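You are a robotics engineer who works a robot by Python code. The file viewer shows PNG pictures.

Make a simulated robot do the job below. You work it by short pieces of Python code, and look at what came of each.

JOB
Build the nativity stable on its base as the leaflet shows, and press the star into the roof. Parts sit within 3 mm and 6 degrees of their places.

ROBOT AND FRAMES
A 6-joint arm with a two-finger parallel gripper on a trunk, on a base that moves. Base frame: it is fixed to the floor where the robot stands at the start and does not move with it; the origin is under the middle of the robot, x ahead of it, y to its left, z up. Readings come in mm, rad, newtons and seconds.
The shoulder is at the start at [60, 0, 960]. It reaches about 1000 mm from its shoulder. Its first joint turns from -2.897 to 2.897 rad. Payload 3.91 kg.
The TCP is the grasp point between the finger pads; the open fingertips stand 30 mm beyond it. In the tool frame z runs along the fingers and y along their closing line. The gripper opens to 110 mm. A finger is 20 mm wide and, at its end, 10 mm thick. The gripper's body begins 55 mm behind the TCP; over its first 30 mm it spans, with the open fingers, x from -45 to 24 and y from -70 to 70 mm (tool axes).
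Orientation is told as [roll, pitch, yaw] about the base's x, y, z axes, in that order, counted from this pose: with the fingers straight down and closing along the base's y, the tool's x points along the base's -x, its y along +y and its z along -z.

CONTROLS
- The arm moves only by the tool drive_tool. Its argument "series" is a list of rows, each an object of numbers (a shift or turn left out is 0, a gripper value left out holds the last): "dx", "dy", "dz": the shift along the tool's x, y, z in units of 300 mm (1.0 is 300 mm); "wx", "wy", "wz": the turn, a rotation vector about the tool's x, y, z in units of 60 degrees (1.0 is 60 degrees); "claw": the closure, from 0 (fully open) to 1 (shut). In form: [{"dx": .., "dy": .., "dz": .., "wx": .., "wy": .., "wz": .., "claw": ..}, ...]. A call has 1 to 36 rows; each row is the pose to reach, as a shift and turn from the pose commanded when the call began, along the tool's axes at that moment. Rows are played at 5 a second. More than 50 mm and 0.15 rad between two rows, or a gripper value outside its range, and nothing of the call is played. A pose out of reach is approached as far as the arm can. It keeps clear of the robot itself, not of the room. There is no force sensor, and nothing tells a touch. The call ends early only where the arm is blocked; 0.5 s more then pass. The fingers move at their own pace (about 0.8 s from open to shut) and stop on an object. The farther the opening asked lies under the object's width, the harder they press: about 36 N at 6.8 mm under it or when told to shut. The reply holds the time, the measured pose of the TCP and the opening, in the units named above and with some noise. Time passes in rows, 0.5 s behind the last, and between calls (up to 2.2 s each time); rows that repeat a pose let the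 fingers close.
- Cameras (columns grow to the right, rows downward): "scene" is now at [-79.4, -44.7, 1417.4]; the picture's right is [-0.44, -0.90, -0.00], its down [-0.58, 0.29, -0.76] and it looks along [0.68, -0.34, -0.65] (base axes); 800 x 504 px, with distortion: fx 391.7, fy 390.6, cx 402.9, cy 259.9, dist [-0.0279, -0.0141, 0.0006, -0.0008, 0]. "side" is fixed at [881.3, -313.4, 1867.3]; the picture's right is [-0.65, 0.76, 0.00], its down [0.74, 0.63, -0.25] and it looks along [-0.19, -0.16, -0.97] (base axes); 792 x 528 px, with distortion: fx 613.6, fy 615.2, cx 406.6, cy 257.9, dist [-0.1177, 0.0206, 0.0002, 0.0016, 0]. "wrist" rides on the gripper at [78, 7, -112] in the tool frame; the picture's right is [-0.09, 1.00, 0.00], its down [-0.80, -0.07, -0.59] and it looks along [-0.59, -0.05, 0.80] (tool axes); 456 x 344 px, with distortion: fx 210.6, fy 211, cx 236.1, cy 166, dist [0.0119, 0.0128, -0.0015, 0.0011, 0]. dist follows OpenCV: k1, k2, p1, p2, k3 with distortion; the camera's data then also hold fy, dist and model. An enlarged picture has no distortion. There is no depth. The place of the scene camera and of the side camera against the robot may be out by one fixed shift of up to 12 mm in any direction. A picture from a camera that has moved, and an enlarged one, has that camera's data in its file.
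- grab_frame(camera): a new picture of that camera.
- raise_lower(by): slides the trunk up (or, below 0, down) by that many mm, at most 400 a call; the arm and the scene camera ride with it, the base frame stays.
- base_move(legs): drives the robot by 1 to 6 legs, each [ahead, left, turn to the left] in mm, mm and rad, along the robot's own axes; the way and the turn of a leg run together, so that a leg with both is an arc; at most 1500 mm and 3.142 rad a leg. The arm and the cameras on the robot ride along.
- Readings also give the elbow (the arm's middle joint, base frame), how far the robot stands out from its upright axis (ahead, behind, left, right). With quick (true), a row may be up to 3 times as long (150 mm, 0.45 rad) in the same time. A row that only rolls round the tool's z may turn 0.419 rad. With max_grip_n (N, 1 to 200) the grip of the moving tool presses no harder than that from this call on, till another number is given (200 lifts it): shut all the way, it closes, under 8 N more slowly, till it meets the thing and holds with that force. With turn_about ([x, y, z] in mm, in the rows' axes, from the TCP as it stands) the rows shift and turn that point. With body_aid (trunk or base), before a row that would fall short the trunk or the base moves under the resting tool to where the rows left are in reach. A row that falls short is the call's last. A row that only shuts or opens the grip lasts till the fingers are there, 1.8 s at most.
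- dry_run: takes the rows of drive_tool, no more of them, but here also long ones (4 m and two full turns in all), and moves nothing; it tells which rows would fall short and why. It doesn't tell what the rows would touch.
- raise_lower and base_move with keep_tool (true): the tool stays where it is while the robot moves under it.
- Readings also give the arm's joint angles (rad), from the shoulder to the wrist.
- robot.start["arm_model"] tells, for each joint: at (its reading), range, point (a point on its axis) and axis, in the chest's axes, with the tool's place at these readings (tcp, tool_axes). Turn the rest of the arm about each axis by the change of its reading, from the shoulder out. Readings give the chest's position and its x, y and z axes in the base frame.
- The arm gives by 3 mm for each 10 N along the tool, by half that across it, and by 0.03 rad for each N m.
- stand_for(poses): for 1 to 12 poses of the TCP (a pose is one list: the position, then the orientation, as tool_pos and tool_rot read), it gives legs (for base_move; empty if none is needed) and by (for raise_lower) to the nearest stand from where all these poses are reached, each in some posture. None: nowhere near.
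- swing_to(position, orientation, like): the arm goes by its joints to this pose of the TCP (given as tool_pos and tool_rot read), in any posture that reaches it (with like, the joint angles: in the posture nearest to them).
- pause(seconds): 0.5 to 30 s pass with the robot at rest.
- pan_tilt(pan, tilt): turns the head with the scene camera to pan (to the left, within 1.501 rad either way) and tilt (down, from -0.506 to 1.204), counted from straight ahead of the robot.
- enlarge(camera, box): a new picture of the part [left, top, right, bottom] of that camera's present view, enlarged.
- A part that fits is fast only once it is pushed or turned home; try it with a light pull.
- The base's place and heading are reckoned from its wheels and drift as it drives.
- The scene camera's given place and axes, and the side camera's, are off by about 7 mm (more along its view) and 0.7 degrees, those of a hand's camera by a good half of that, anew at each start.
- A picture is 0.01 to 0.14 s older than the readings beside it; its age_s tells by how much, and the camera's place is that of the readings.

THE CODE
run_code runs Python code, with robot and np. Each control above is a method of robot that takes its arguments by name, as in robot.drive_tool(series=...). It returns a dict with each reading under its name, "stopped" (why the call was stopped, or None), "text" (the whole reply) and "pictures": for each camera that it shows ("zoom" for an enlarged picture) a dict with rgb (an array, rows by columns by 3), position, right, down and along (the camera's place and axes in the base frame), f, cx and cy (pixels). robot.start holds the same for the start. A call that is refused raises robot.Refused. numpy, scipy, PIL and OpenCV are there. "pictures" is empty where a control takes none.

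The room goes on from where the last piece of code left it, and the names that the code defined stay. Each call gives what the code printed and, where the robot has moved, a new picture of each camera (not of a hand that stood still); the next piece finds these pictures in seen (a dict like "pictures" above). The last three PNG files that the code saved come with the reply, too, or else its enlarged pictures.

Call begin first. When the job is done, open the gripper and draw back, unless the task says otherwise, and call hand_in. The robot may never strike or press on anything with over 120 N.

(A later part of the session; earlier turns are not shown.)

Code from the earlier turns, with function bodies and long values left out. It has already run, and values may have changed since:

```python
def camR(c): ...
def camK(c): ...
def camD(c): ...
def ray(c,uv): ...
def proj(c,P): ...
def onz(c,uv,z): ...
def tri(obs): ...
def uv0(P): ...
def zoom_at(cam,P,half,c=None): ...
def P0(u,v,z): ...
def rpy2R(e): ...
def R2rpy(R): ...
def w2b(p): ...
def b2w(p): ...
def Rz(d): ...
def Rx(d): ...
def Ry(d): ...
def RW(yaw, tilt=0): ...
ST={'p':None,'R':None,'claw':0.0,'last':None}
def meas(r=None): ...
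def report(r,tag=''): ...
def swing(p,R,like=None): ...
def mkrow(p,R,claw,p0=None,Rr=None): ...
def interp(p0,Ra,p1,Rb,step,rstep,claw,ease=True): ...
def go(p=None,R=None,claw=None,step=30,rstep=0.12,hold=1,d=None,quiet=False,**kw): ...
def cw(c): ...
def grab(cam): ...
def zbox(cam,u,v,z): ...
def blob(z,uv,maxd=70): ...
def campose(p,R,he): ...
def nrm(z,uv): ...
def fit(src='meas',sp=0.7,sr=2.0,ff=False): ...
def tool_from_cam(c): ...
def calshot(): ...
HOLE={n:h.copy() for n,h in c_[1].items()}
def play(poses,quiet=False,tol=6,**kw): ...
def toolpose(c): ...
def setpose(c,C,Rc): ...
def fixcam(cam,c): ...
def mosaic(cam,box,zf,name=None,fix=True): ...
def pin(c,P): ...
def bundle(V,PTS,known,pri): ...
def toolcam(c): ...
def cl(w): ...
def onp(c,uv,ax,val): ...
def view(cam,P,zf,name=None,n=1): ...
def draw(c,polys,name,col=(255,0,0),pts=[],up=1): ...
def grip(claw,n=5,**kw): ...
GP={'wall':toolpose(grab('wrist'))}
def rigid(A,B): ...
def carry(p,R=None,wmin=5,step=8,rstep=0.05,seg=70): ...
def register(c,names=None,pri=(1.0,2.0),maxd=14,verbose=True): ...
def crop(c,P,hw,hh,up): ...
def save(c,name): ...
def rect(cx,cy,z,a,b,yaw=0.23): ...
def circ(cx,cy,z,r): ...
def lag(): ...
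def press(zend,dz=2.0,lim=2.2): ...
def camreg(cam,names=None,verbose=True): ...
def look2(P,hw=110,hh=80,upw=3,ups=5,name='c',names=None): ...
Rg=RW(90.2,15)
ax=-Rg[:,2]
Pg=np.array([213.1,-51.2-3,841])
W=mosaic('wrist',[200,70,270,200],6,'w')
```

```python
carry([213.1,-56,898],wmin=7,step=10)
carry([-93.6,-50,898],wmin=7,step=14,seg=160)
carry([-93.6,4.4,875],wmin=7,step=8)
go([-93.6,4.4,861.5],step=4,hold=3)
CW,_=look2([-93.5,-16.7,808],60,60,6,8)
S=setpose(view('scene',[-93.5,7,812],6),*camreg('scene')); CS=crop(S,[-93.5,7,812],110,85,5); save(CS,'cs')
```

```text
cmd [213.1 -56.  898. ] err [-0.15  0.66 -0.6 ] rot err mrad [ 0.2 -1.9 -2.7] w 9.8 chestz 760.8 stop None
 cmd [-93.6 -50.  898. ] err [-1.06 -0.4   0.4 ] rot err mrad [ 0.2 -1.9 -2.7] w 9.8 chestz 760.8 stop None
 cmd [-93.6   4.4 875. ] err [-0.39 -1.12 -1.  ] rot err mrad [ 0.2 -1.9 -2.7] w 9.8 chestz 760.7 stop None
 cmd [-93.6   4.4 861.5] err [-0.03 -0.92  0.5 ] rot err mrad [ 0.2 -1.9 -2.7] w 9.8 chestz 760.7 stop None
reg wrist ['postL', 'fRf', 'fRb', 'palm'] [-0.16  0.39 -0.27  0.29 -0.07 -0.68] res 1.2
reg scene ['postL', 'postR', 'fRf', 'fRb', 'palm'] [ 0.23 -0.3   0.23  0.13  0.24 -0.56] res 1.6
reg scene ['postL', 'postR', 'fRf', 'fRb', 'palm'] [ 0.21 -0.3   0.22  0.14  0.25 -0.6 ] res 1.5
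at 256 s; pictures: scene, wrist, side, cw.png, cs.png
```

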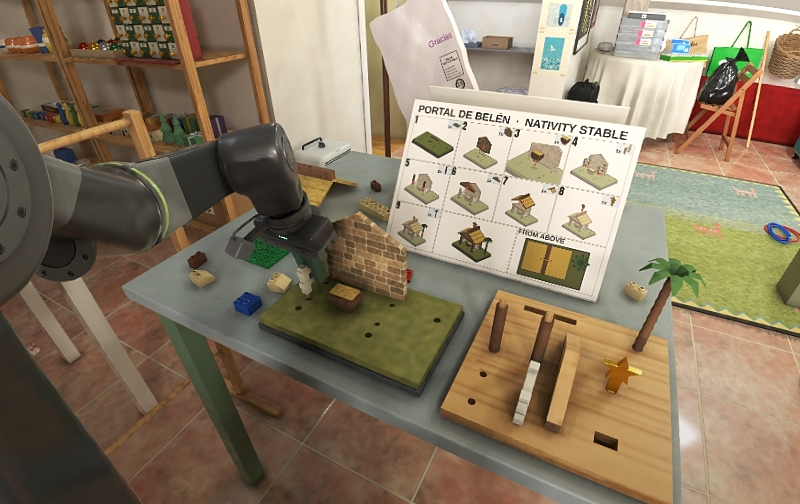

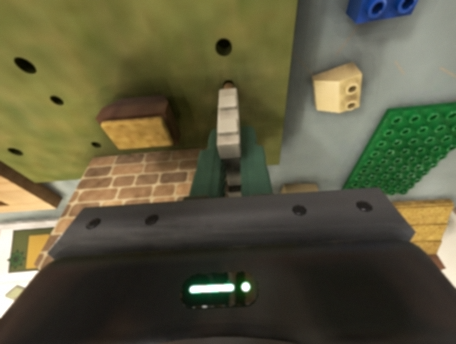

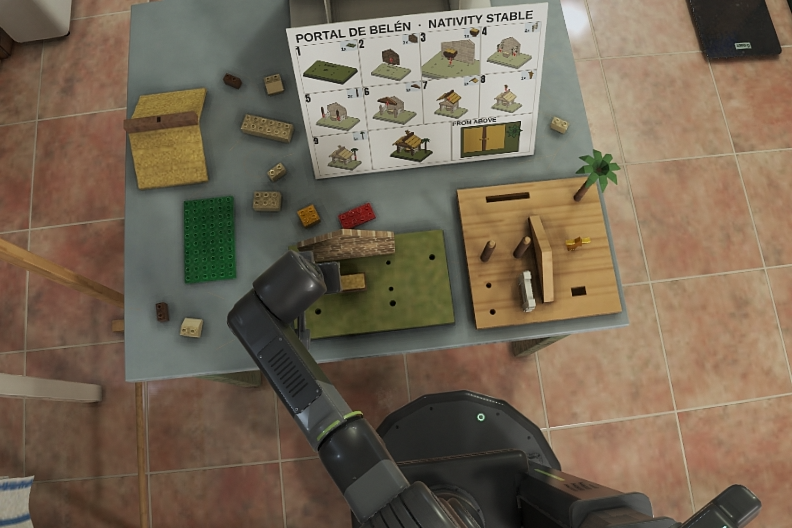

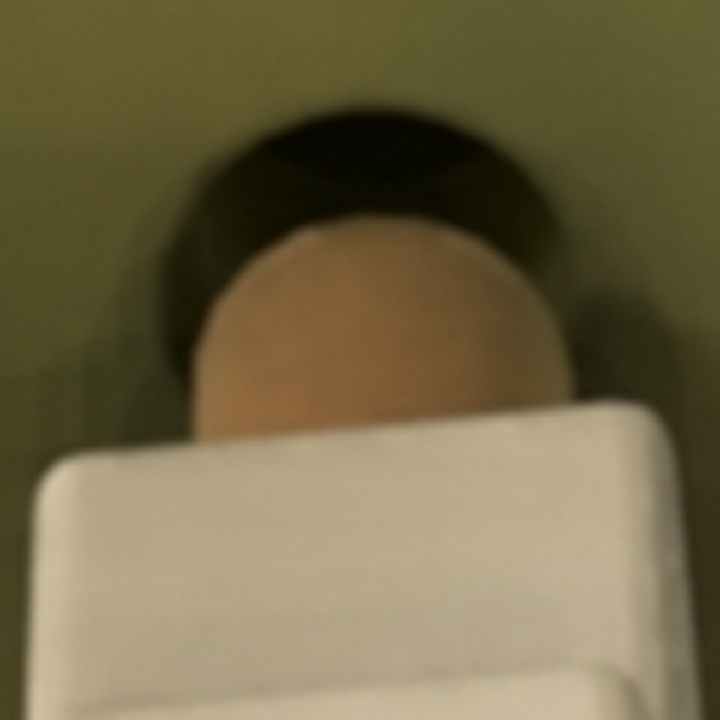

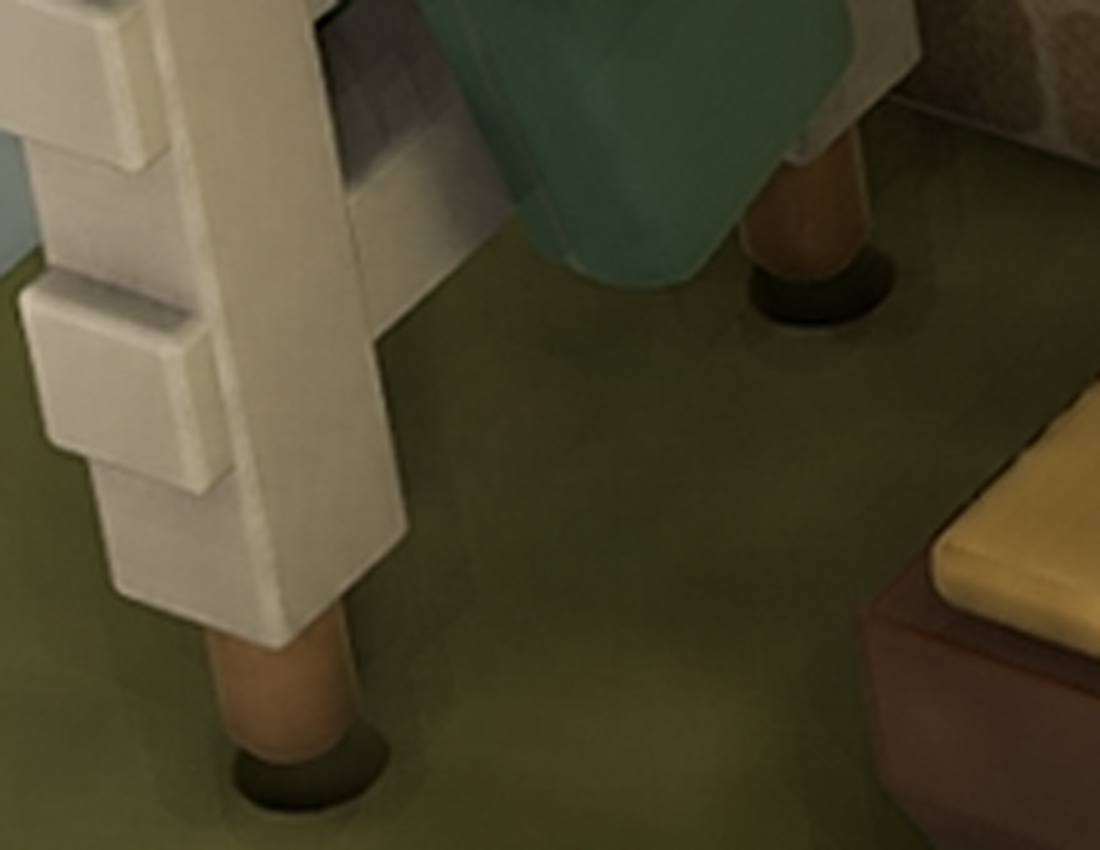

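```python
def vplane(c,uv):
    o,d=ray(c,uv); n=np.array([-d[1],d[0]]); n/=np.linalg.norm(n); return n,n@o[:2]
def axis2(obs):
    A,b=zip(*[vplane(c,uv) for c,uv in obs]); return np.linalg.lstsq(np.array(A),np.array(b),rcond=None)[0]
def off(c,uv,P):
    n,b=vplane(c,uv); return n.round(2), round(b-n@np.array(P)[:2],2)
print(axis2([(CW,(385.5,390)),(CS,(283,670))])-HOLE['fLf'][:2])
print('front',off(CS,(283,670),HOLE['fLf']),'hole',off(CS,(311,765),HOLE['fLf']),'rear',off(CS,(805,215),HOLE['fLb']),'hole',off(CS,(822,280),HOLE['fLb']))
print(pin(CW,HOLE['fLf']), off(CW,(385.5,390),HOLE['fLf']))
```

```text
[-0.43 -0.33]
front (array([-0.7 , -0.71]), np.float64(0.54)) hole (array([-0.7 , -0.71]), np.float64(0.04)) rear (array([-0.74, -0.67]), np.float64(0.44)) hole (array([-0.75, -0.67]), np.float64(0.05))
[366.28 288.02] (array([-0.99,  0.11]), np.float64(0.39))
at 256 s; pictures: none, as the robot has not moved
```

```python
go(d=[0.4,0.3,0],step=1,hold=2)
ok=press(844,dz=2,lim=2.3)
S=view('scene',[-70,0,822],6,'s')
```

```text
cmd [-93.2   4.7 861.5] err [ 0.45 -0.4   0.6 ] rot err mrad [ 0.2 -1.9 -2.7] w 9.8 chestz 760.7 stop None
z 859.5 lag [-0.05  0.55 -0.15] rot [-1. -3. -2.] w 9.8
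z 857.5 lag [ 0.8  -0.01  0.18] rot [ 0. -2. -3.] w 9.8
z 855.5 lag [-1.54  0.12 -0.94] rot [-2. -1. -2.] w 9.8
z 853.5 lag [ 0.16 -1.46  0.24] rot [ 1. -0. -2.] w 9.8
z 851.5 lag [ 0.69 -0.93  0.42] rot [ 1. -0. -3.] w 9.8
z 849.5 lag [ 0.38 -0.58  0.45] rot [ 1. -1. -1.] w 9.8
z 847.5 lag [ 0.29 -1.27  0.27] rot [ 1. -0. -1.] w 9.8
z 845.5 lag [ 0.06 -0.22  1.69] rot [ 1.  0. -2.] w 9.8
z 844.0 lag [ 0.08 -0.18  3.2 ] rot [ 1.  1. -1.] w 9.8
resisting
at 264 s; pictures: scene, wrist, side, s.png
```

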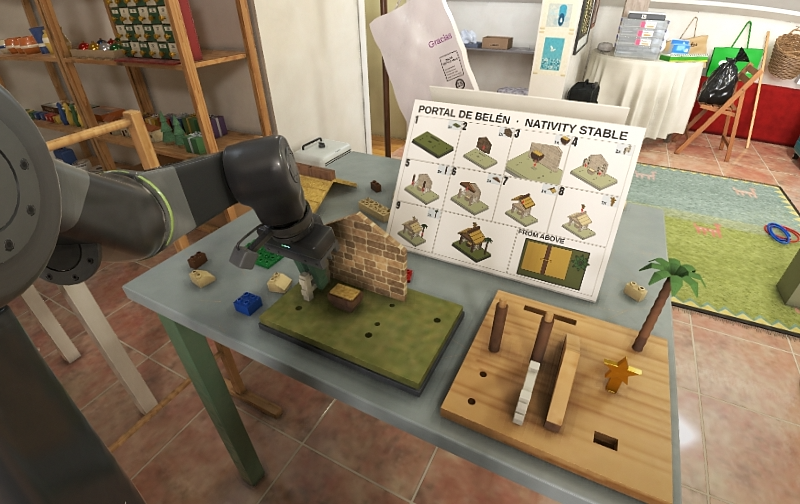

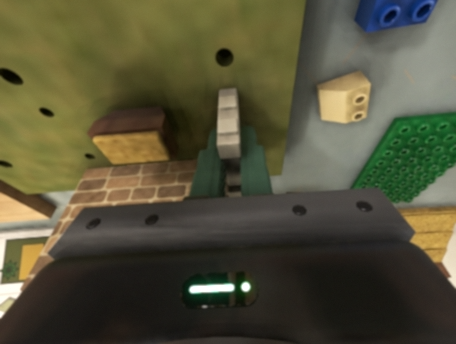

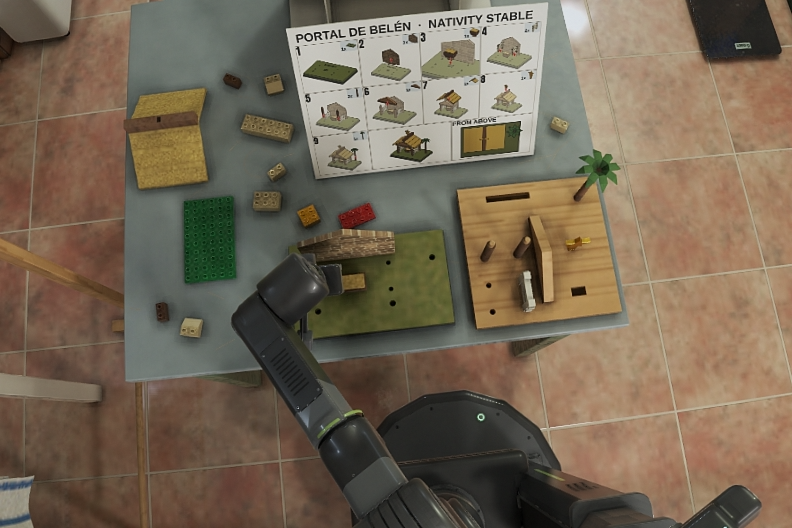

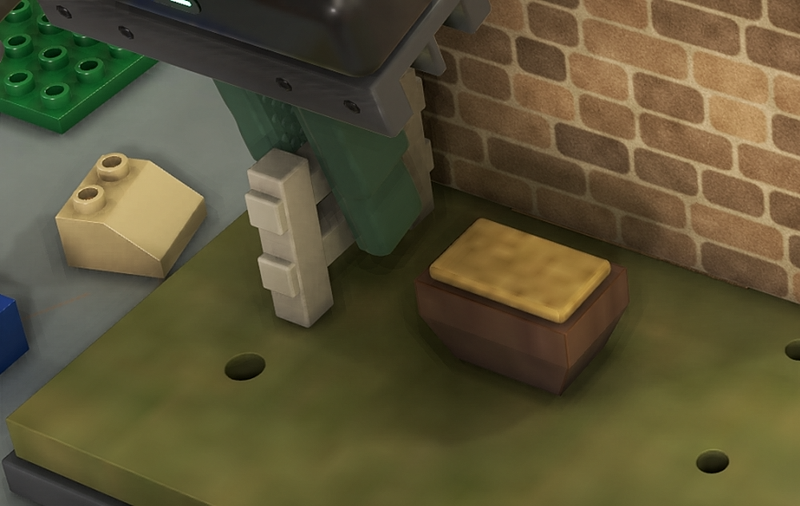

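```python
go(d=[0,0,2.8],step=2)
grip(cl(26),4)
go(d=-ST['R'][:,2]*55,step=12)
go([-93,-65,935],step=20)
Rg=RW(90.2,15); ax=-Rg[:,2]
Pg=np.array([272.8,-51.2-3,841])
go([272.8,-80,935],Rg,claw=cl(24),step=35)
go(Pg+ax*48,step=15,hold=3)
W=mosaic('wrist',[195,70,275,190],6,'w')
print(W['tool'][0]-ST['p'])
draw(W,[rect(273.1,-75.1,849.5,12,12),rect(273.1,-27.2,849.5,12,12)],'w');
```

```text
cmd [-93.2   4.7 846.8] err [0.62 0.3  0.5 ] rot err mrad [ 1.2 -1.  -1.5] w 9.8 chestz 760.6 stop None
 cmd [-93.2   4.7 846.8] err [ 0.32 -0.11  0.5 ] rot err mrad [ 0.2 -1.  -1.5] w 26.1 chestz 760.7 stop None
 cmd [-93.15  -9.53 899.93] err [ 0.93 -1.54  0.57] rot err mrad [ 0.2 -1.  -1.5] w 26.1 chestz 760.7 stop None
 cmd [-93. -65. 935.] err [ 0.16 -0.11  0.8 ] rot err mrad [ 1.2 -1.  -1.5] w 26.1 chestz 760.7 stop None
 cmd [272.8 -80.  935. ] err [ 0.67  1.11 -0.2 ] rot err mrad [ 0.2 -1.  -1.5] w 24.2 chestz 762.6 stop None
 cmd [272.84 -66.62 887.36] err [1.86 0.78 0.04] rot err mrad [-3.8 -1.  -1.5] w 24.2 chestz 762.6 stop None
[1.53 0.54 0.41]
at 275 s; pictures: scene, wrist, side, w.png
```

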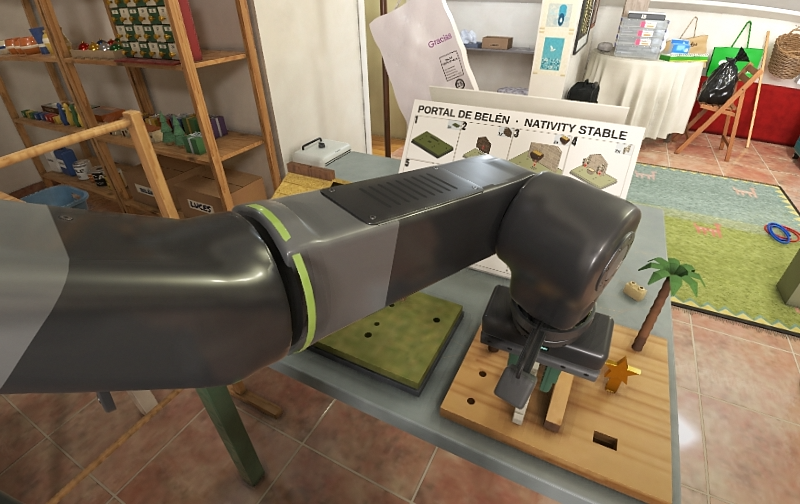

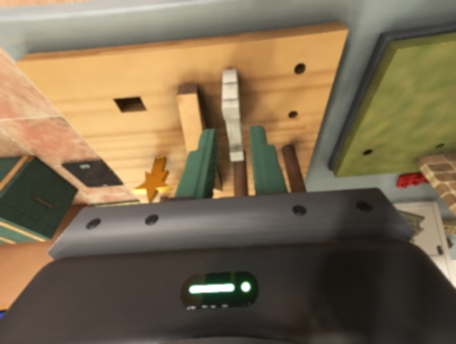

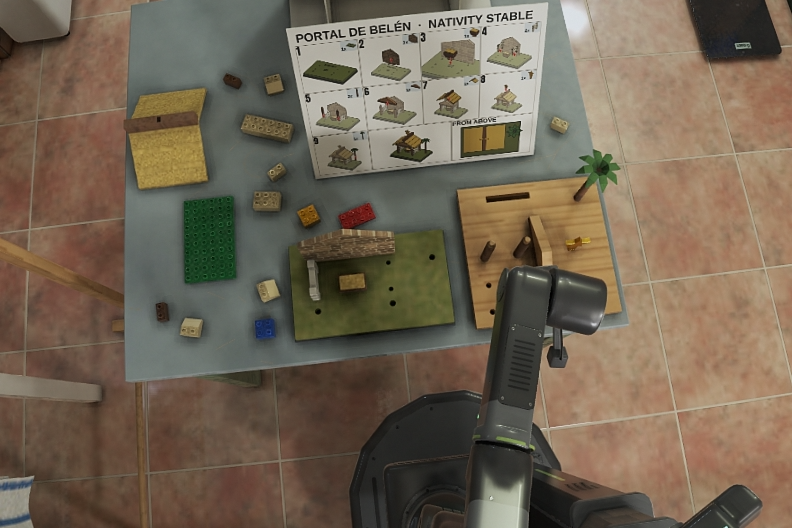

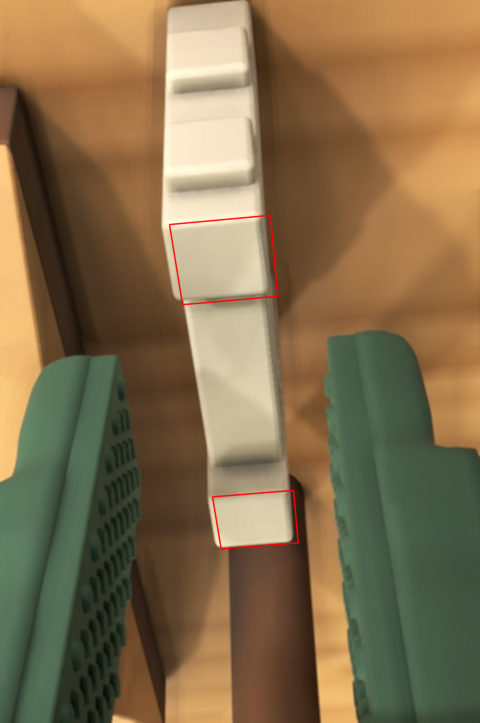

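```python
Pg[0]=272.6
go(Pg,step=8,hold=2)
grip(cl(16),3)
grip(1.0,6)
GP['f2']=toolpose(grab('wrist')); print(GP['f2'][0])
go(d=[0,0,14],step=3,hold=0)
carry([272.6,-58,898],wmin=7,step=10)
carry([39.0,-50,890],wmin=7,step=14,seg=160)
carry([39.0,5.0,875],wmin=7,step=8)
go([39.0,5.0,861.5],step=4,hold=3)
FREE=['postL','postR','palm','fRf','fRb']
CW,_=look2([38.8,-16.2,808],60,60,6,8)
S=setpose(view('scene',[38.8,7,812],6),*camreg('scene')); CS=crop(S,[38.8,7,812],110,95,5); save(CS,'cs')
```

```text
cmd [272.6 -54.2 841. ] err [0.83 0.57 0.2 ] rot err mrad [-3.8 -1.  -1.5] w 24.2 chestz 762.6 stop None
 cmd [272.6 -54.2 841. ] err [0.26 0.45 0.3 ] rot err mrad [-3.8 -0.  -1.2] w 16.3 chestz 762.6 stop None
 cmd [272.6 -54.2 841. ] err [ 0.23 -0.54  0.1 ] rot err mrad [-5.8  1.9 -2.7] w 10.1 chestz 762.6 stop None
[273.11 -53.79 840.64]
 cmd [272.6 -54.2 855. ] err [-0.76 -0.36 -0.9 ] rot err mrad [-5.8  1.9 -2.7] w 10.1 chestz 762.6 stop None
 cmd [272.6 -58.  898. ] err [ 0.66 -0.57 -1.3 ] rot err mrad [-5.8  1.9 -2.7] w 10.1 chestz 762.6 stop None
 cmd [ 39. -50. 890.] err [ 1.27 -0.23 -0.8 ] rot err mrad [-5.8  1.9 -2.7] w 10.1 chestz 762.6 stop None
 cmd [ 39.   5. 875.] err [-0.71 -0.61  1.3 ] rot err mrad [-5.8  1.9 -2.7] w 10.1 chestz 762.6 stop None
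 cmd [ 39.    5.  861.5] err [-0.17 -1.47 -0.1 ] rot err mrad [-5.8  1.9 -2.7] w 10.1 chestz 762.6 stop None
reg wrist ['postR', 'palm'] [-0.13  1.25 -0.12  0.01  0.33 -0.74] res 0.4
reg scene ['postL', 'postR', 'palm'] [ 0.31 -0.15  0.25 -0.22  0.42 -1.04] res 0.2
reg scene ['postL', 'postR', 'palm'] [ 0.31 -0.14  0.23 -0.21  0.42 -1.  ] res 0.2
at 294 s; pictures: scene, wrist, side, cw.png, cs.png
```

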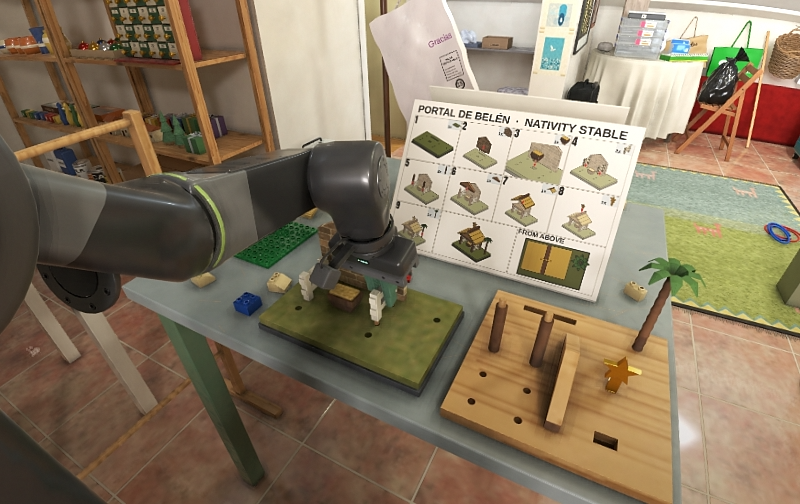

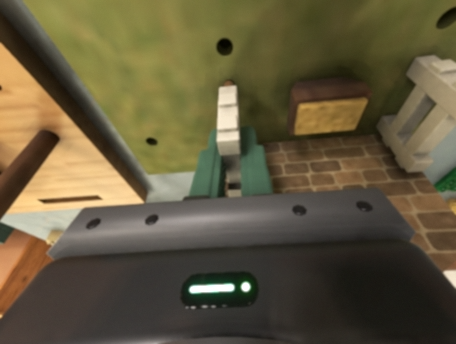

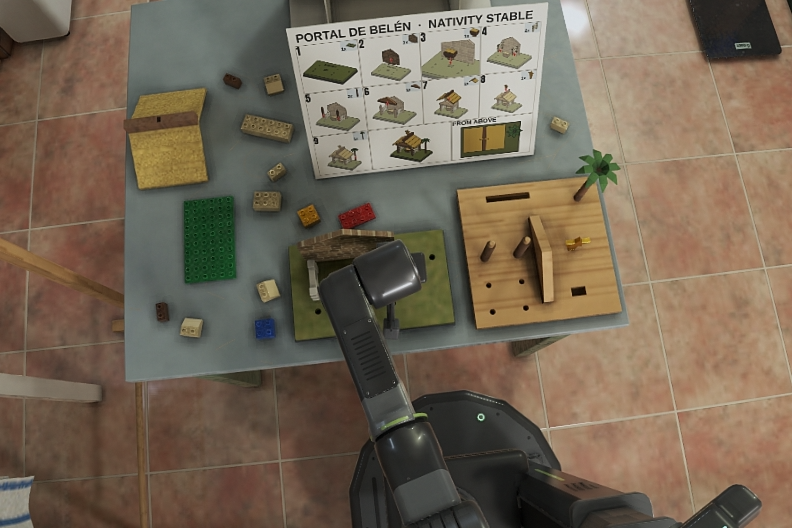

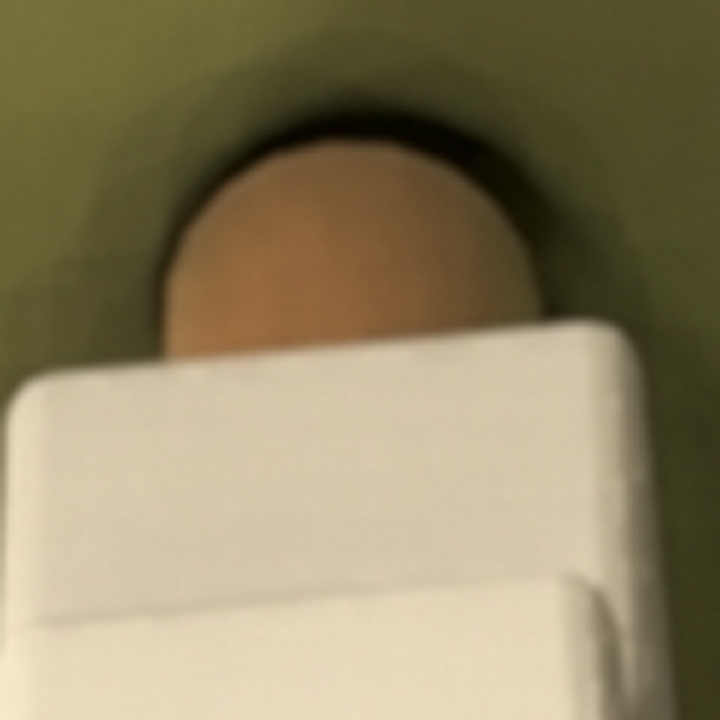

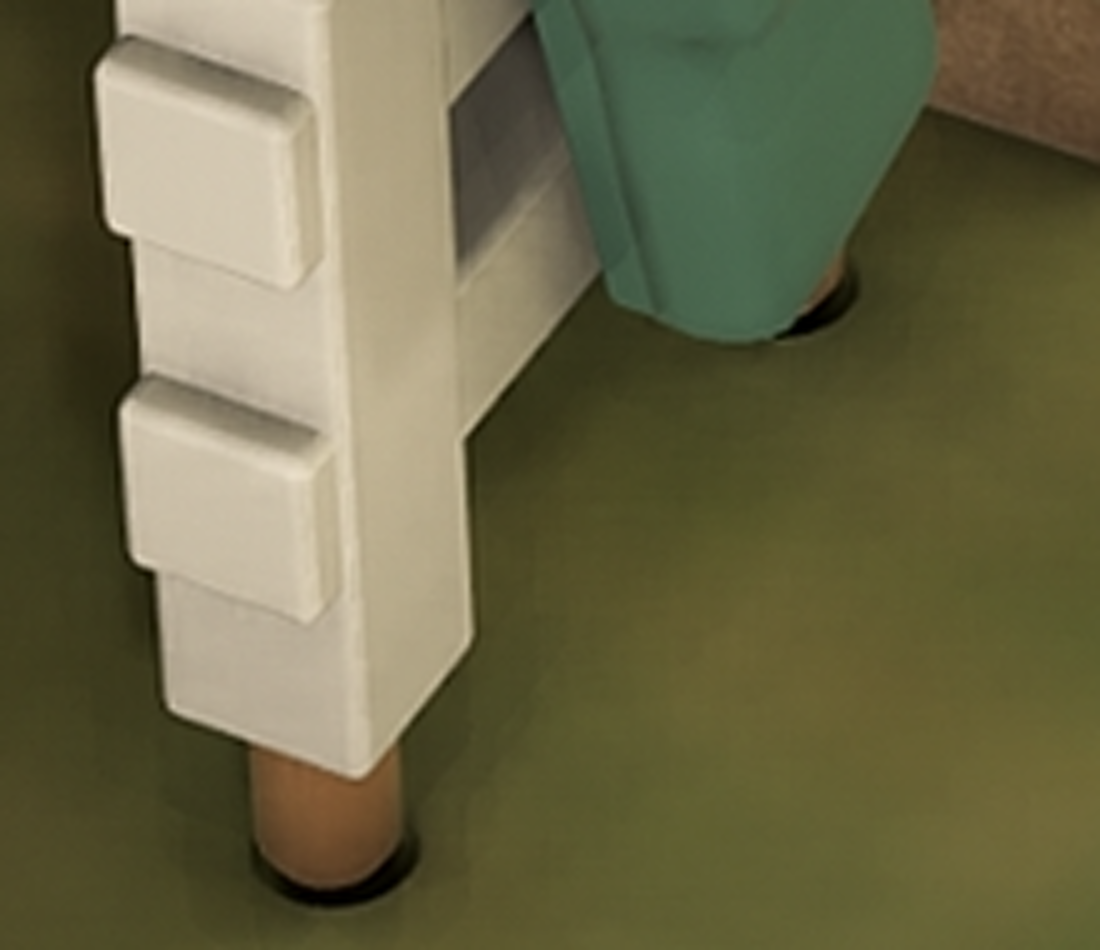

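```python
e=axis2([(CW,(353,310)),(CS,(328,800))])-HOLE['fRf'][:2]; print(e, off(CS,(335,858),HOLE['fRf']))
assert np.abs(e).max()<1.2
go(d=[-e[0],-e[1],0],step=1,hold=2)
ok=press(845,dz=2,lim=2.5)
S=view('scene',[20,0,822],6,'s')
```

```text
[ 0.18 -0.98] (array([-0.84, -0.54]), np.float64(0.21))
 cmd [ 38.82   5.98 861.5 ] err [ 1.22 -0.09 -0.5 ] rot err mrad [-5.8  1.9 -2.7] w 10.1 chestz 762.6 stop None
z 859.5 lag [ 0.72  0.07 -0.21] rot [-5.  2. -1.] w 10.1
z 857.5 lag [ 0.36 -0.72 -1.26] rot [-6.  1. -2.] w 10.1
z 855.5 lag [ 0.42 -0.34 -0.35] rot [-3.  1. -1.] w 10.1
z 853.5 lag [ 0.15  0.59 -0.43] rot [-6.  2. -1.] w 10.1
z 851.5 lag [-0.21  0.67  0.41] rot [-4.  2. -1.] w 10.1
z 849.5 lag [ 0.71 -0.2  -0.38] rot [-5.  2. -1.] w 10.1
z 847.5 lag [ 0.04 -0.5   1.22] rot [-4.  2. -2.] w 10.1
z 845.5 lag [ 0.01 -0.48  3.16] rot [-6.  1. -1.] w 10.1
resisting
at 301 s; pictures: scene, wrist, side, s.png
```

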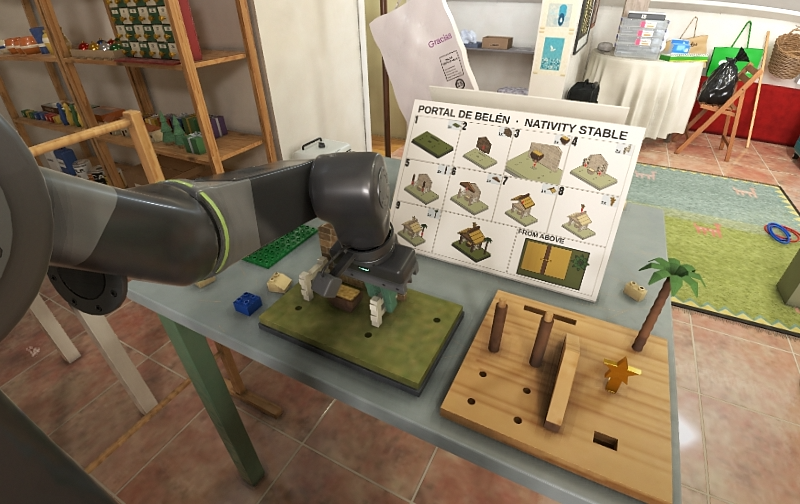

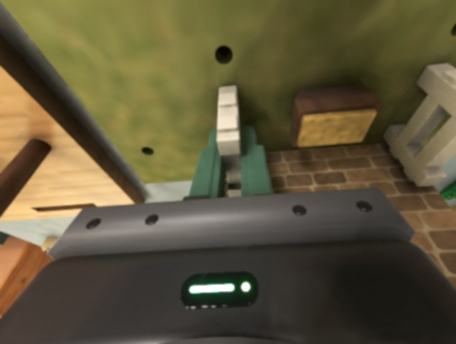

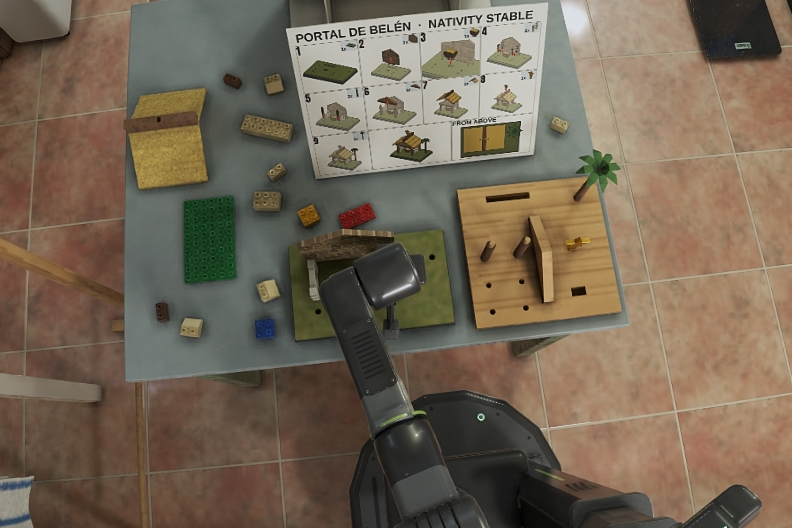

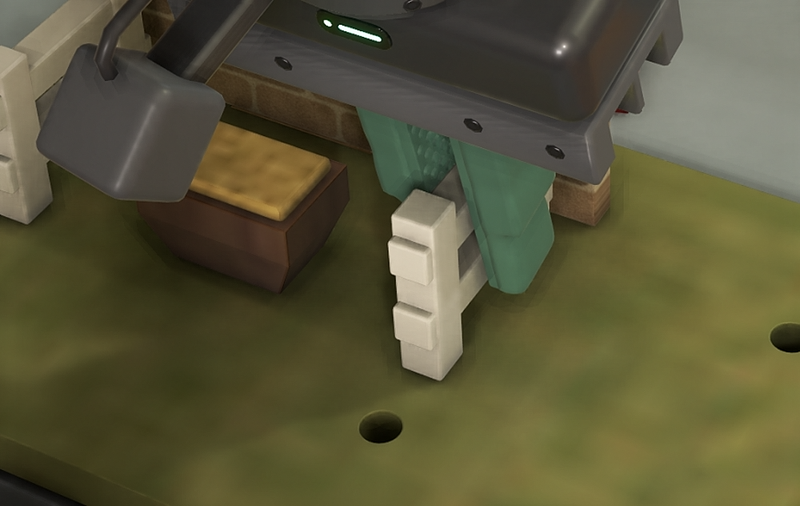

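```python
go(d=[0,0,2.8],step=2)
grip(cl(26),4)
go(d=-ST['R'][:,2]*55,step=12)
go([45,-65,945],step=20)
go([212.7,23.1,950],RW(90.2),claw=cl(32),step=30)
go([212.7,23.1,930],step=15,hold=3)
W=mosaic('wrist',[195,70,275,190],6,'w')
print(W['tool'][0]-ST['p'])
draw(W,[circ(212.7,23.1,884,8),circ(212.7,23.1,798,8)],'w',pts=[(212.7,23.1,894.3)],up=2);
```

```text
cmd [ 38.82   5.98 848.3 ] err [0.67 0.35 0.7 ] rot err mrad [-6.8  1.9 -1.7] w 10.1 chestz 761.4 stop None
 cmd [ 38.82   5.98 848.3 ] err [-0.63 -0.45 -0.4 ] rot err mrad [-8.8  1.9 -1.7] w 26.6 chestz 761.5 stop None
 cmd [ 38.87  -8.25 901.43] err [ 1.57 -0.8   0.27] rot err mrad [-6.8  1.9 -1.7] w 26.6 chestz 761.5 stop None
 cmd [ 45. -65. 945.] err [ 0.31 -1.04 -0.5 ] rot err mrad [-2.8  1.9 -1.7] w 26.6 chestz 761.5 stop None
 cmd [212.7  23.1 950. ] err [ 0.08 -0.25  0.4 ] rot err mrad [1.  3.  2.8] w 32.2 chestz 761.5 stop None
 cmd [212.7  23.1 930. ] err [-0.66 -1.07  1.  ] rot err mrad [1.  3.  2.8] w 32.2 chestz 761.5 stop None
[-0.29 -0.18  0.92]
at 311 s; pictures: scene, wrist, side, w.png
```

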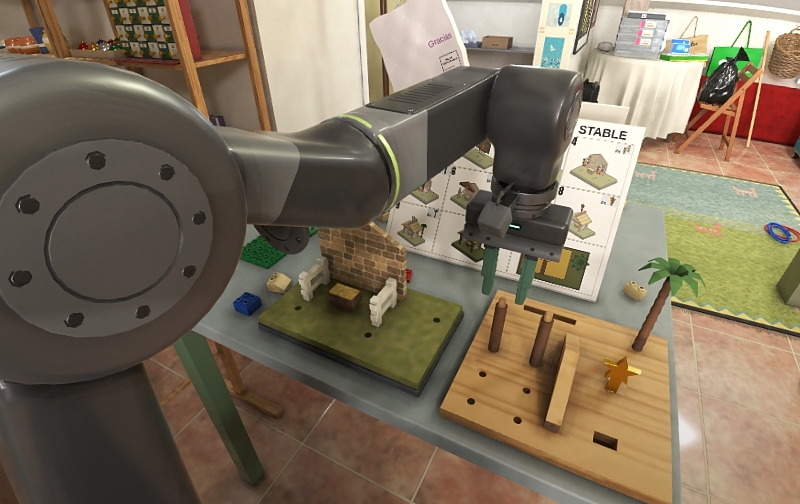

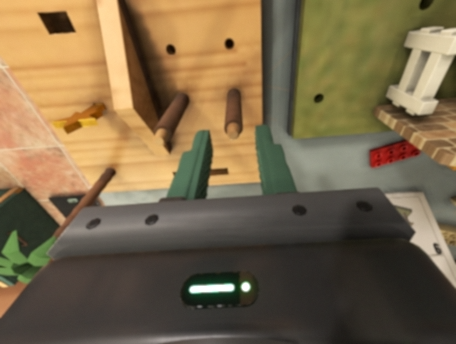

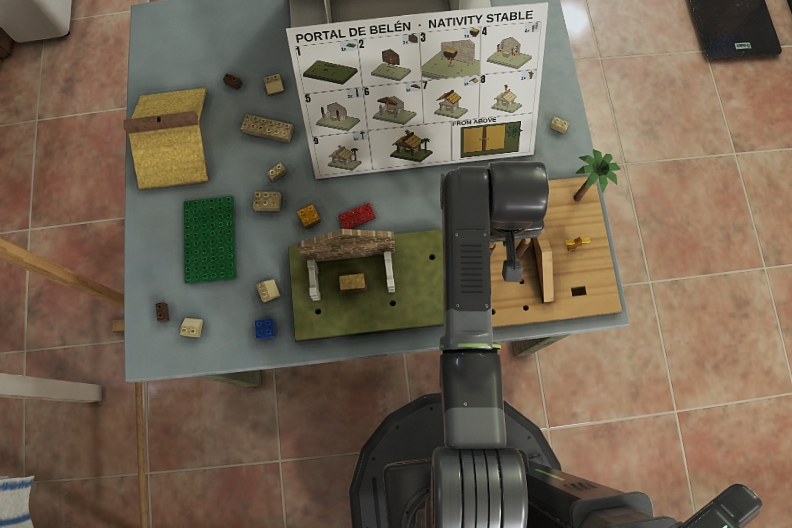

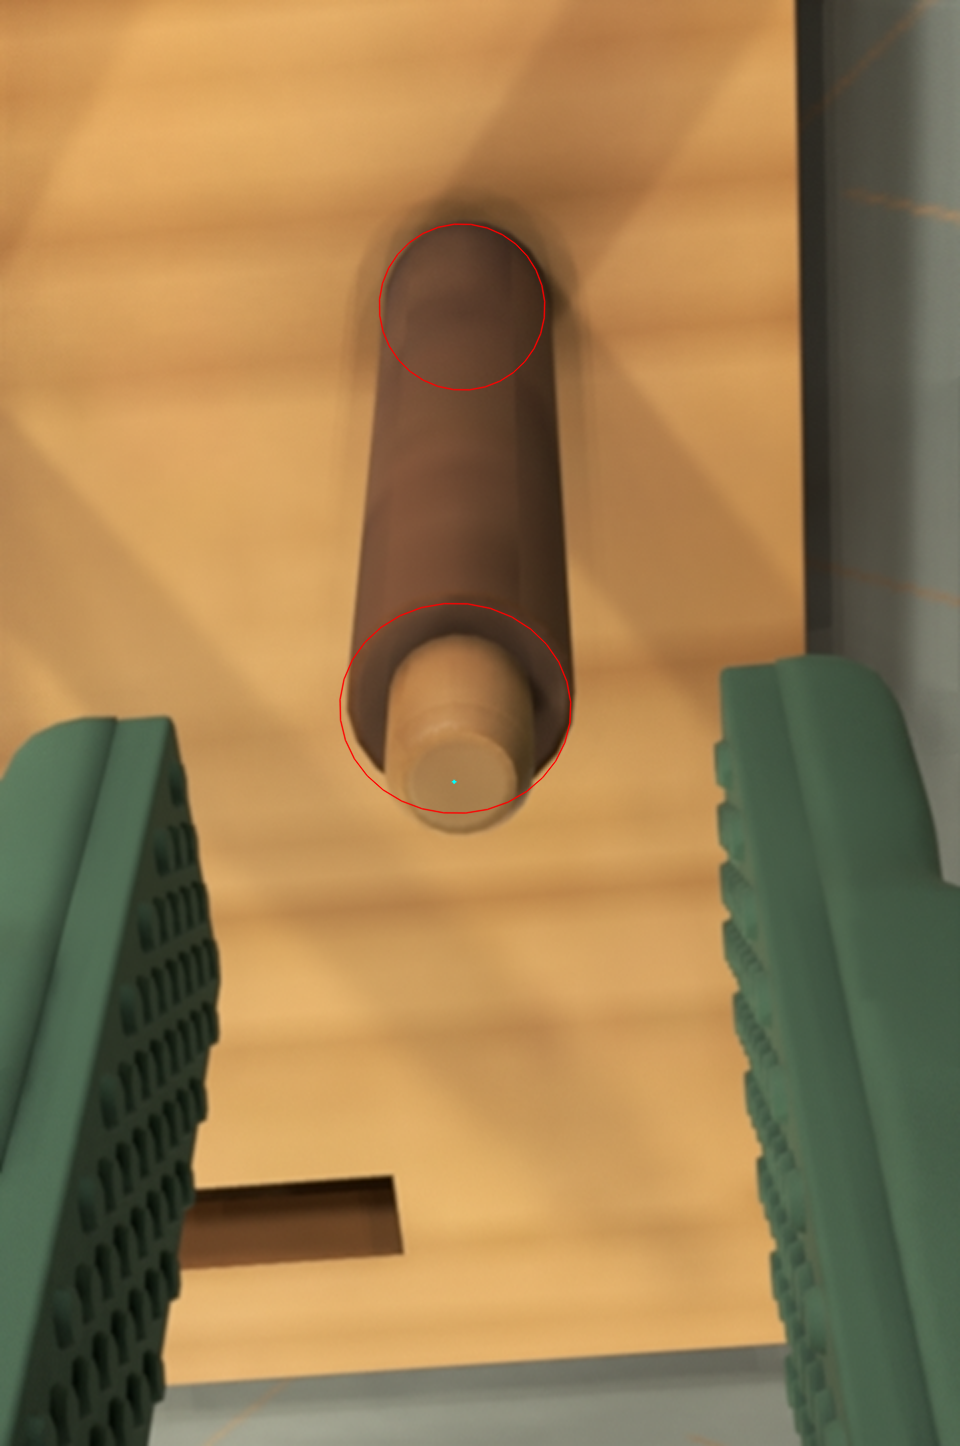

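```python
def getpost(x,y,key):
    go([x,y,870],claw=cl(30),step=10,hold=2)
    grip(cl(22),3); grip(1.0,6)
    GP[key]=toolpose(grab('wrist')); print(GP[key][0])
    go(d=[0,0,14],step=3,hold=0)
    carry([x,y,905],wmin=12,step=8)
getpost(212.5,23.2,'p1')
carry([170,-60,905],wmin=12,step=12,seg=160)
carry([-93.3,-60,905],wmin=12,step=14,seg=140)
carry([-93.3,-42.8,900],wmin=12,step=6)
go([-93.3,-42.8,891.5],step=4,hold=3)
FREE=['postL','postR','palm']
CW,CS=look2([-93.3,-42.8,809],70,70,5,7)
```

```text
cmd [212.5  23.2 870. ] err [ 0.33 -0.84  0.5 ] rot err mrad [-1.   3.   3.8] w 30.1 chestz 761.5 stop None
 cmd [212.5  23.2 870. ] err [ 0.06 -0.41  1.  ] rot err mrad [-3.   3.   3.8] w 22.2 chestz 761.5 stop None
 cmd [212.5  23.2 870. ] err [ 0.2  -0.56  0.6 ] rot err mrad [-3.   4.   3.8] w 14.8 chestz 761.5 stop None
[212.74  22.88 870.57]
 cmd [212.5  23.2 884. ] err [-0.12  0.37  0.  ] rot err mrad [-3.   4.   3.8] w 14.8 chestz 761.5 stop None
 cmd [212.5  23.2 905. ] err [ 0.62 -0.57 -0.3 ] rot err mrad [-1.   4.   3.8] w 14.8 chestz 761.5 stop None
 cmd [170. -60. 905.] err [ 0.94 -0.87  1.3 ] rot err mrad [-1.   4.   3.8] w 14.8 chestz 761.5 stop None
 cmd [-93.3 -60.  905. ] err [ 0.56 -0.23  0.  ] rot err mrad [-3.   2.   3.8] w 14.8 chestz 761.5 stop None
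 cmd [-93.3 -42.8 900. ] err [-0.65  0.44  0.4 ] rot err mrad [-3.   2.   3.8] w 14.8 chestz 761.5 stop None
 cmd [-93.3 -42.8 891.5] err [-0.16  0.36 -0.3 ] rot err mrad [-3.   2.   3.8] w 14.8 chestz 761.5 stop None
reg wrist ['postR', 'palm'] [-0.2   0.06 -0.07  0.03  0.18  0.27] res 0.1
reg scene ['postR', 'palm'] [ 0.1  -0.07  0.2  -0.16  0.27 -0.59] res 0.2
at 332 s; pictures: scene, wrist, side, cw.png, cs.png
```

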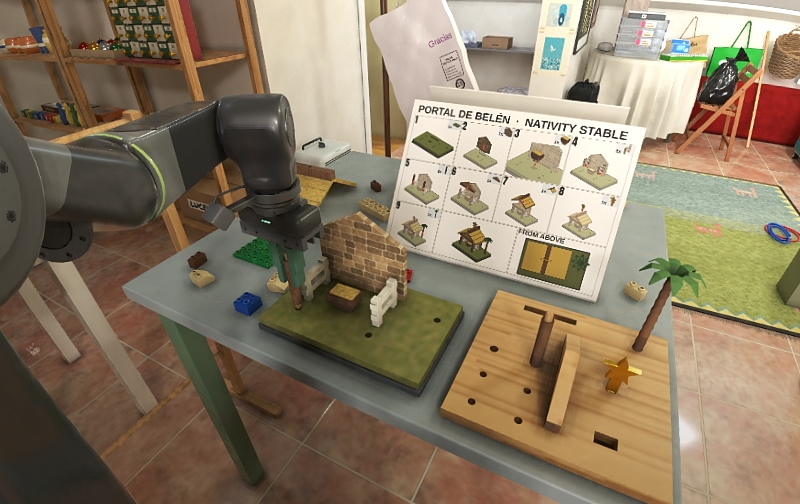

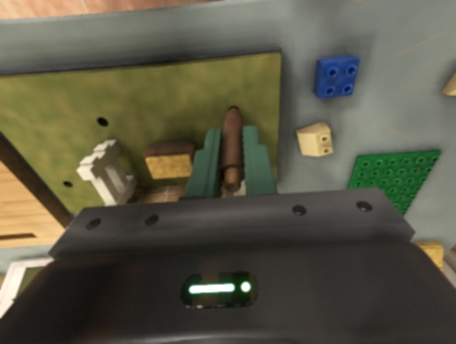

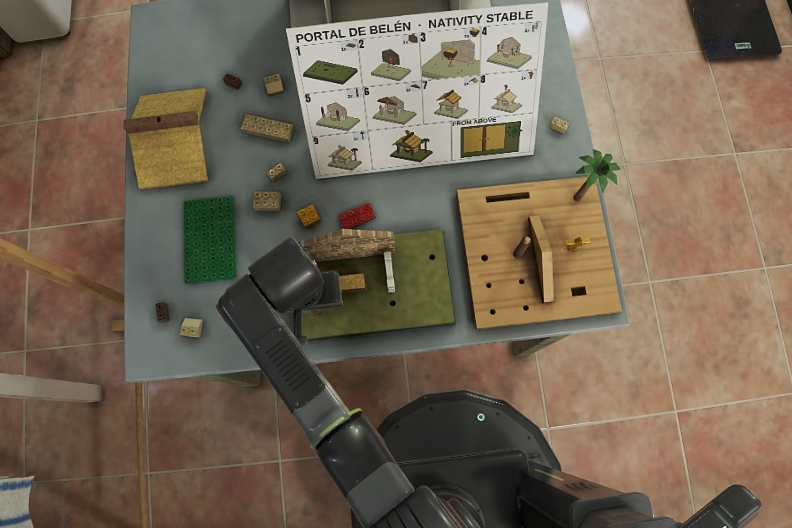

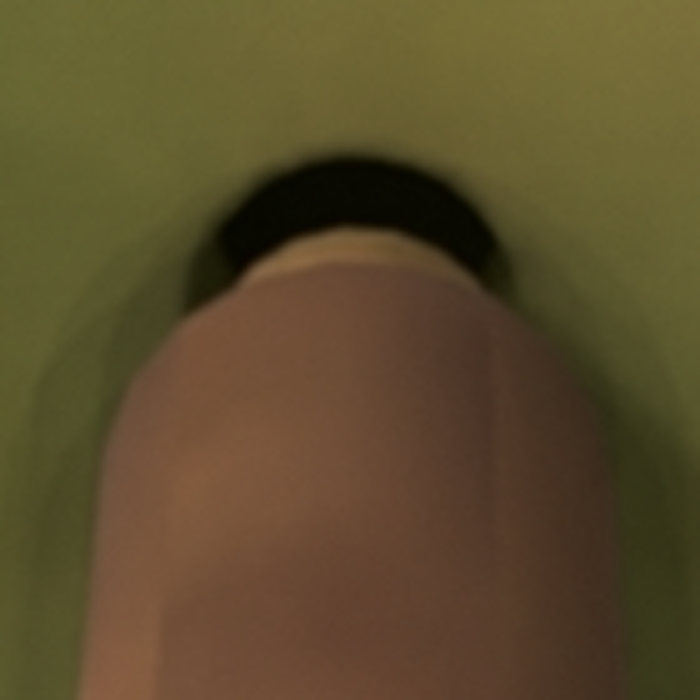

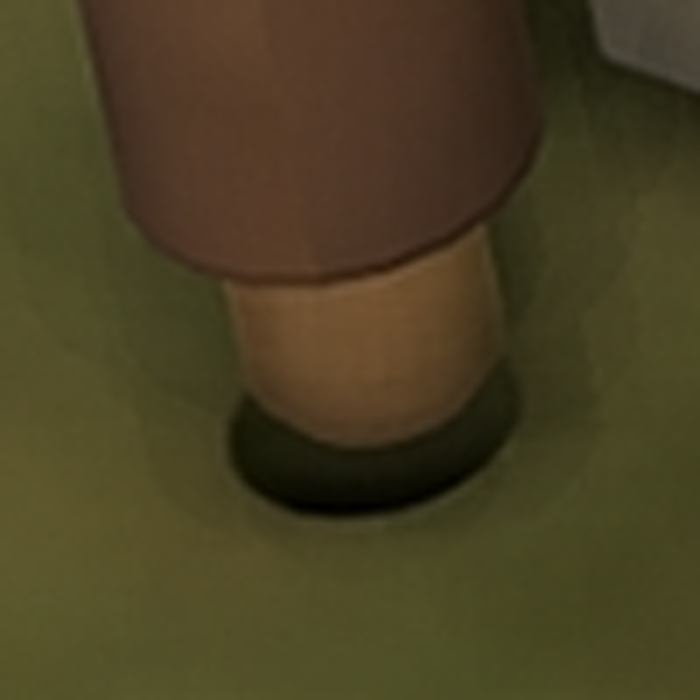

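```python
h=axis2([(CW,(351,310)),(CS,(375,421))]); p=axis2([(CW,(357,500)),(CS,(364,310))]); e=p-h
print(h,p,e)
assert np.abs(e).max()<1.3
go(d=[-e[0],-e[1],0],step=1,hold=2)
ok=press(874.5,dz=2,lim=2.5)
S=view('scene',[-60,-20,842],5,'s')
```

```text
[-93.23 -42.72] [-93.39 -41.92] [-0.16  0.81]
 cmd [-93.14 -43.61 891.5 ] err [-0.33  1.02 -0.3 ] rot err mrad [-3.   2.   3.8] w 14.8 chestz 761.5 stop None
z 889.5 lag [ 0.32 -0.46  0.23] rot [-2.  4.  3.] w 14.8
z 887.5 lag [ 0.37 -0.03  0.21] rot [-1.  2.  4.] w 14.8
z 885.5 lag [ 0.22 -0.31  0.48] rot [1. 4. 4.] w 14.8
z 883.5 lag [ 0.39 -0.61  0.4 ] rot [-2.  6.  5.] w 14.8
z 881.5 lag [ 0.75 -0.28  0.94] rot [-1.  6.  4.] w 14.8
z 879.5 lag [ 0.17 -0.12 -0.36] rot [-1.  4.  4.] w 14.8
z 877.5 lag [ 0.6  -0.63  0.34] rot [-3.  6.  5.] w 14.8
z 875.5 lag [ 0.67 -0.1   3.27] rot [0. 4. 5.] w 14.8
resisting
at 339 s; pictures: scene, wrist, side, s.png
```

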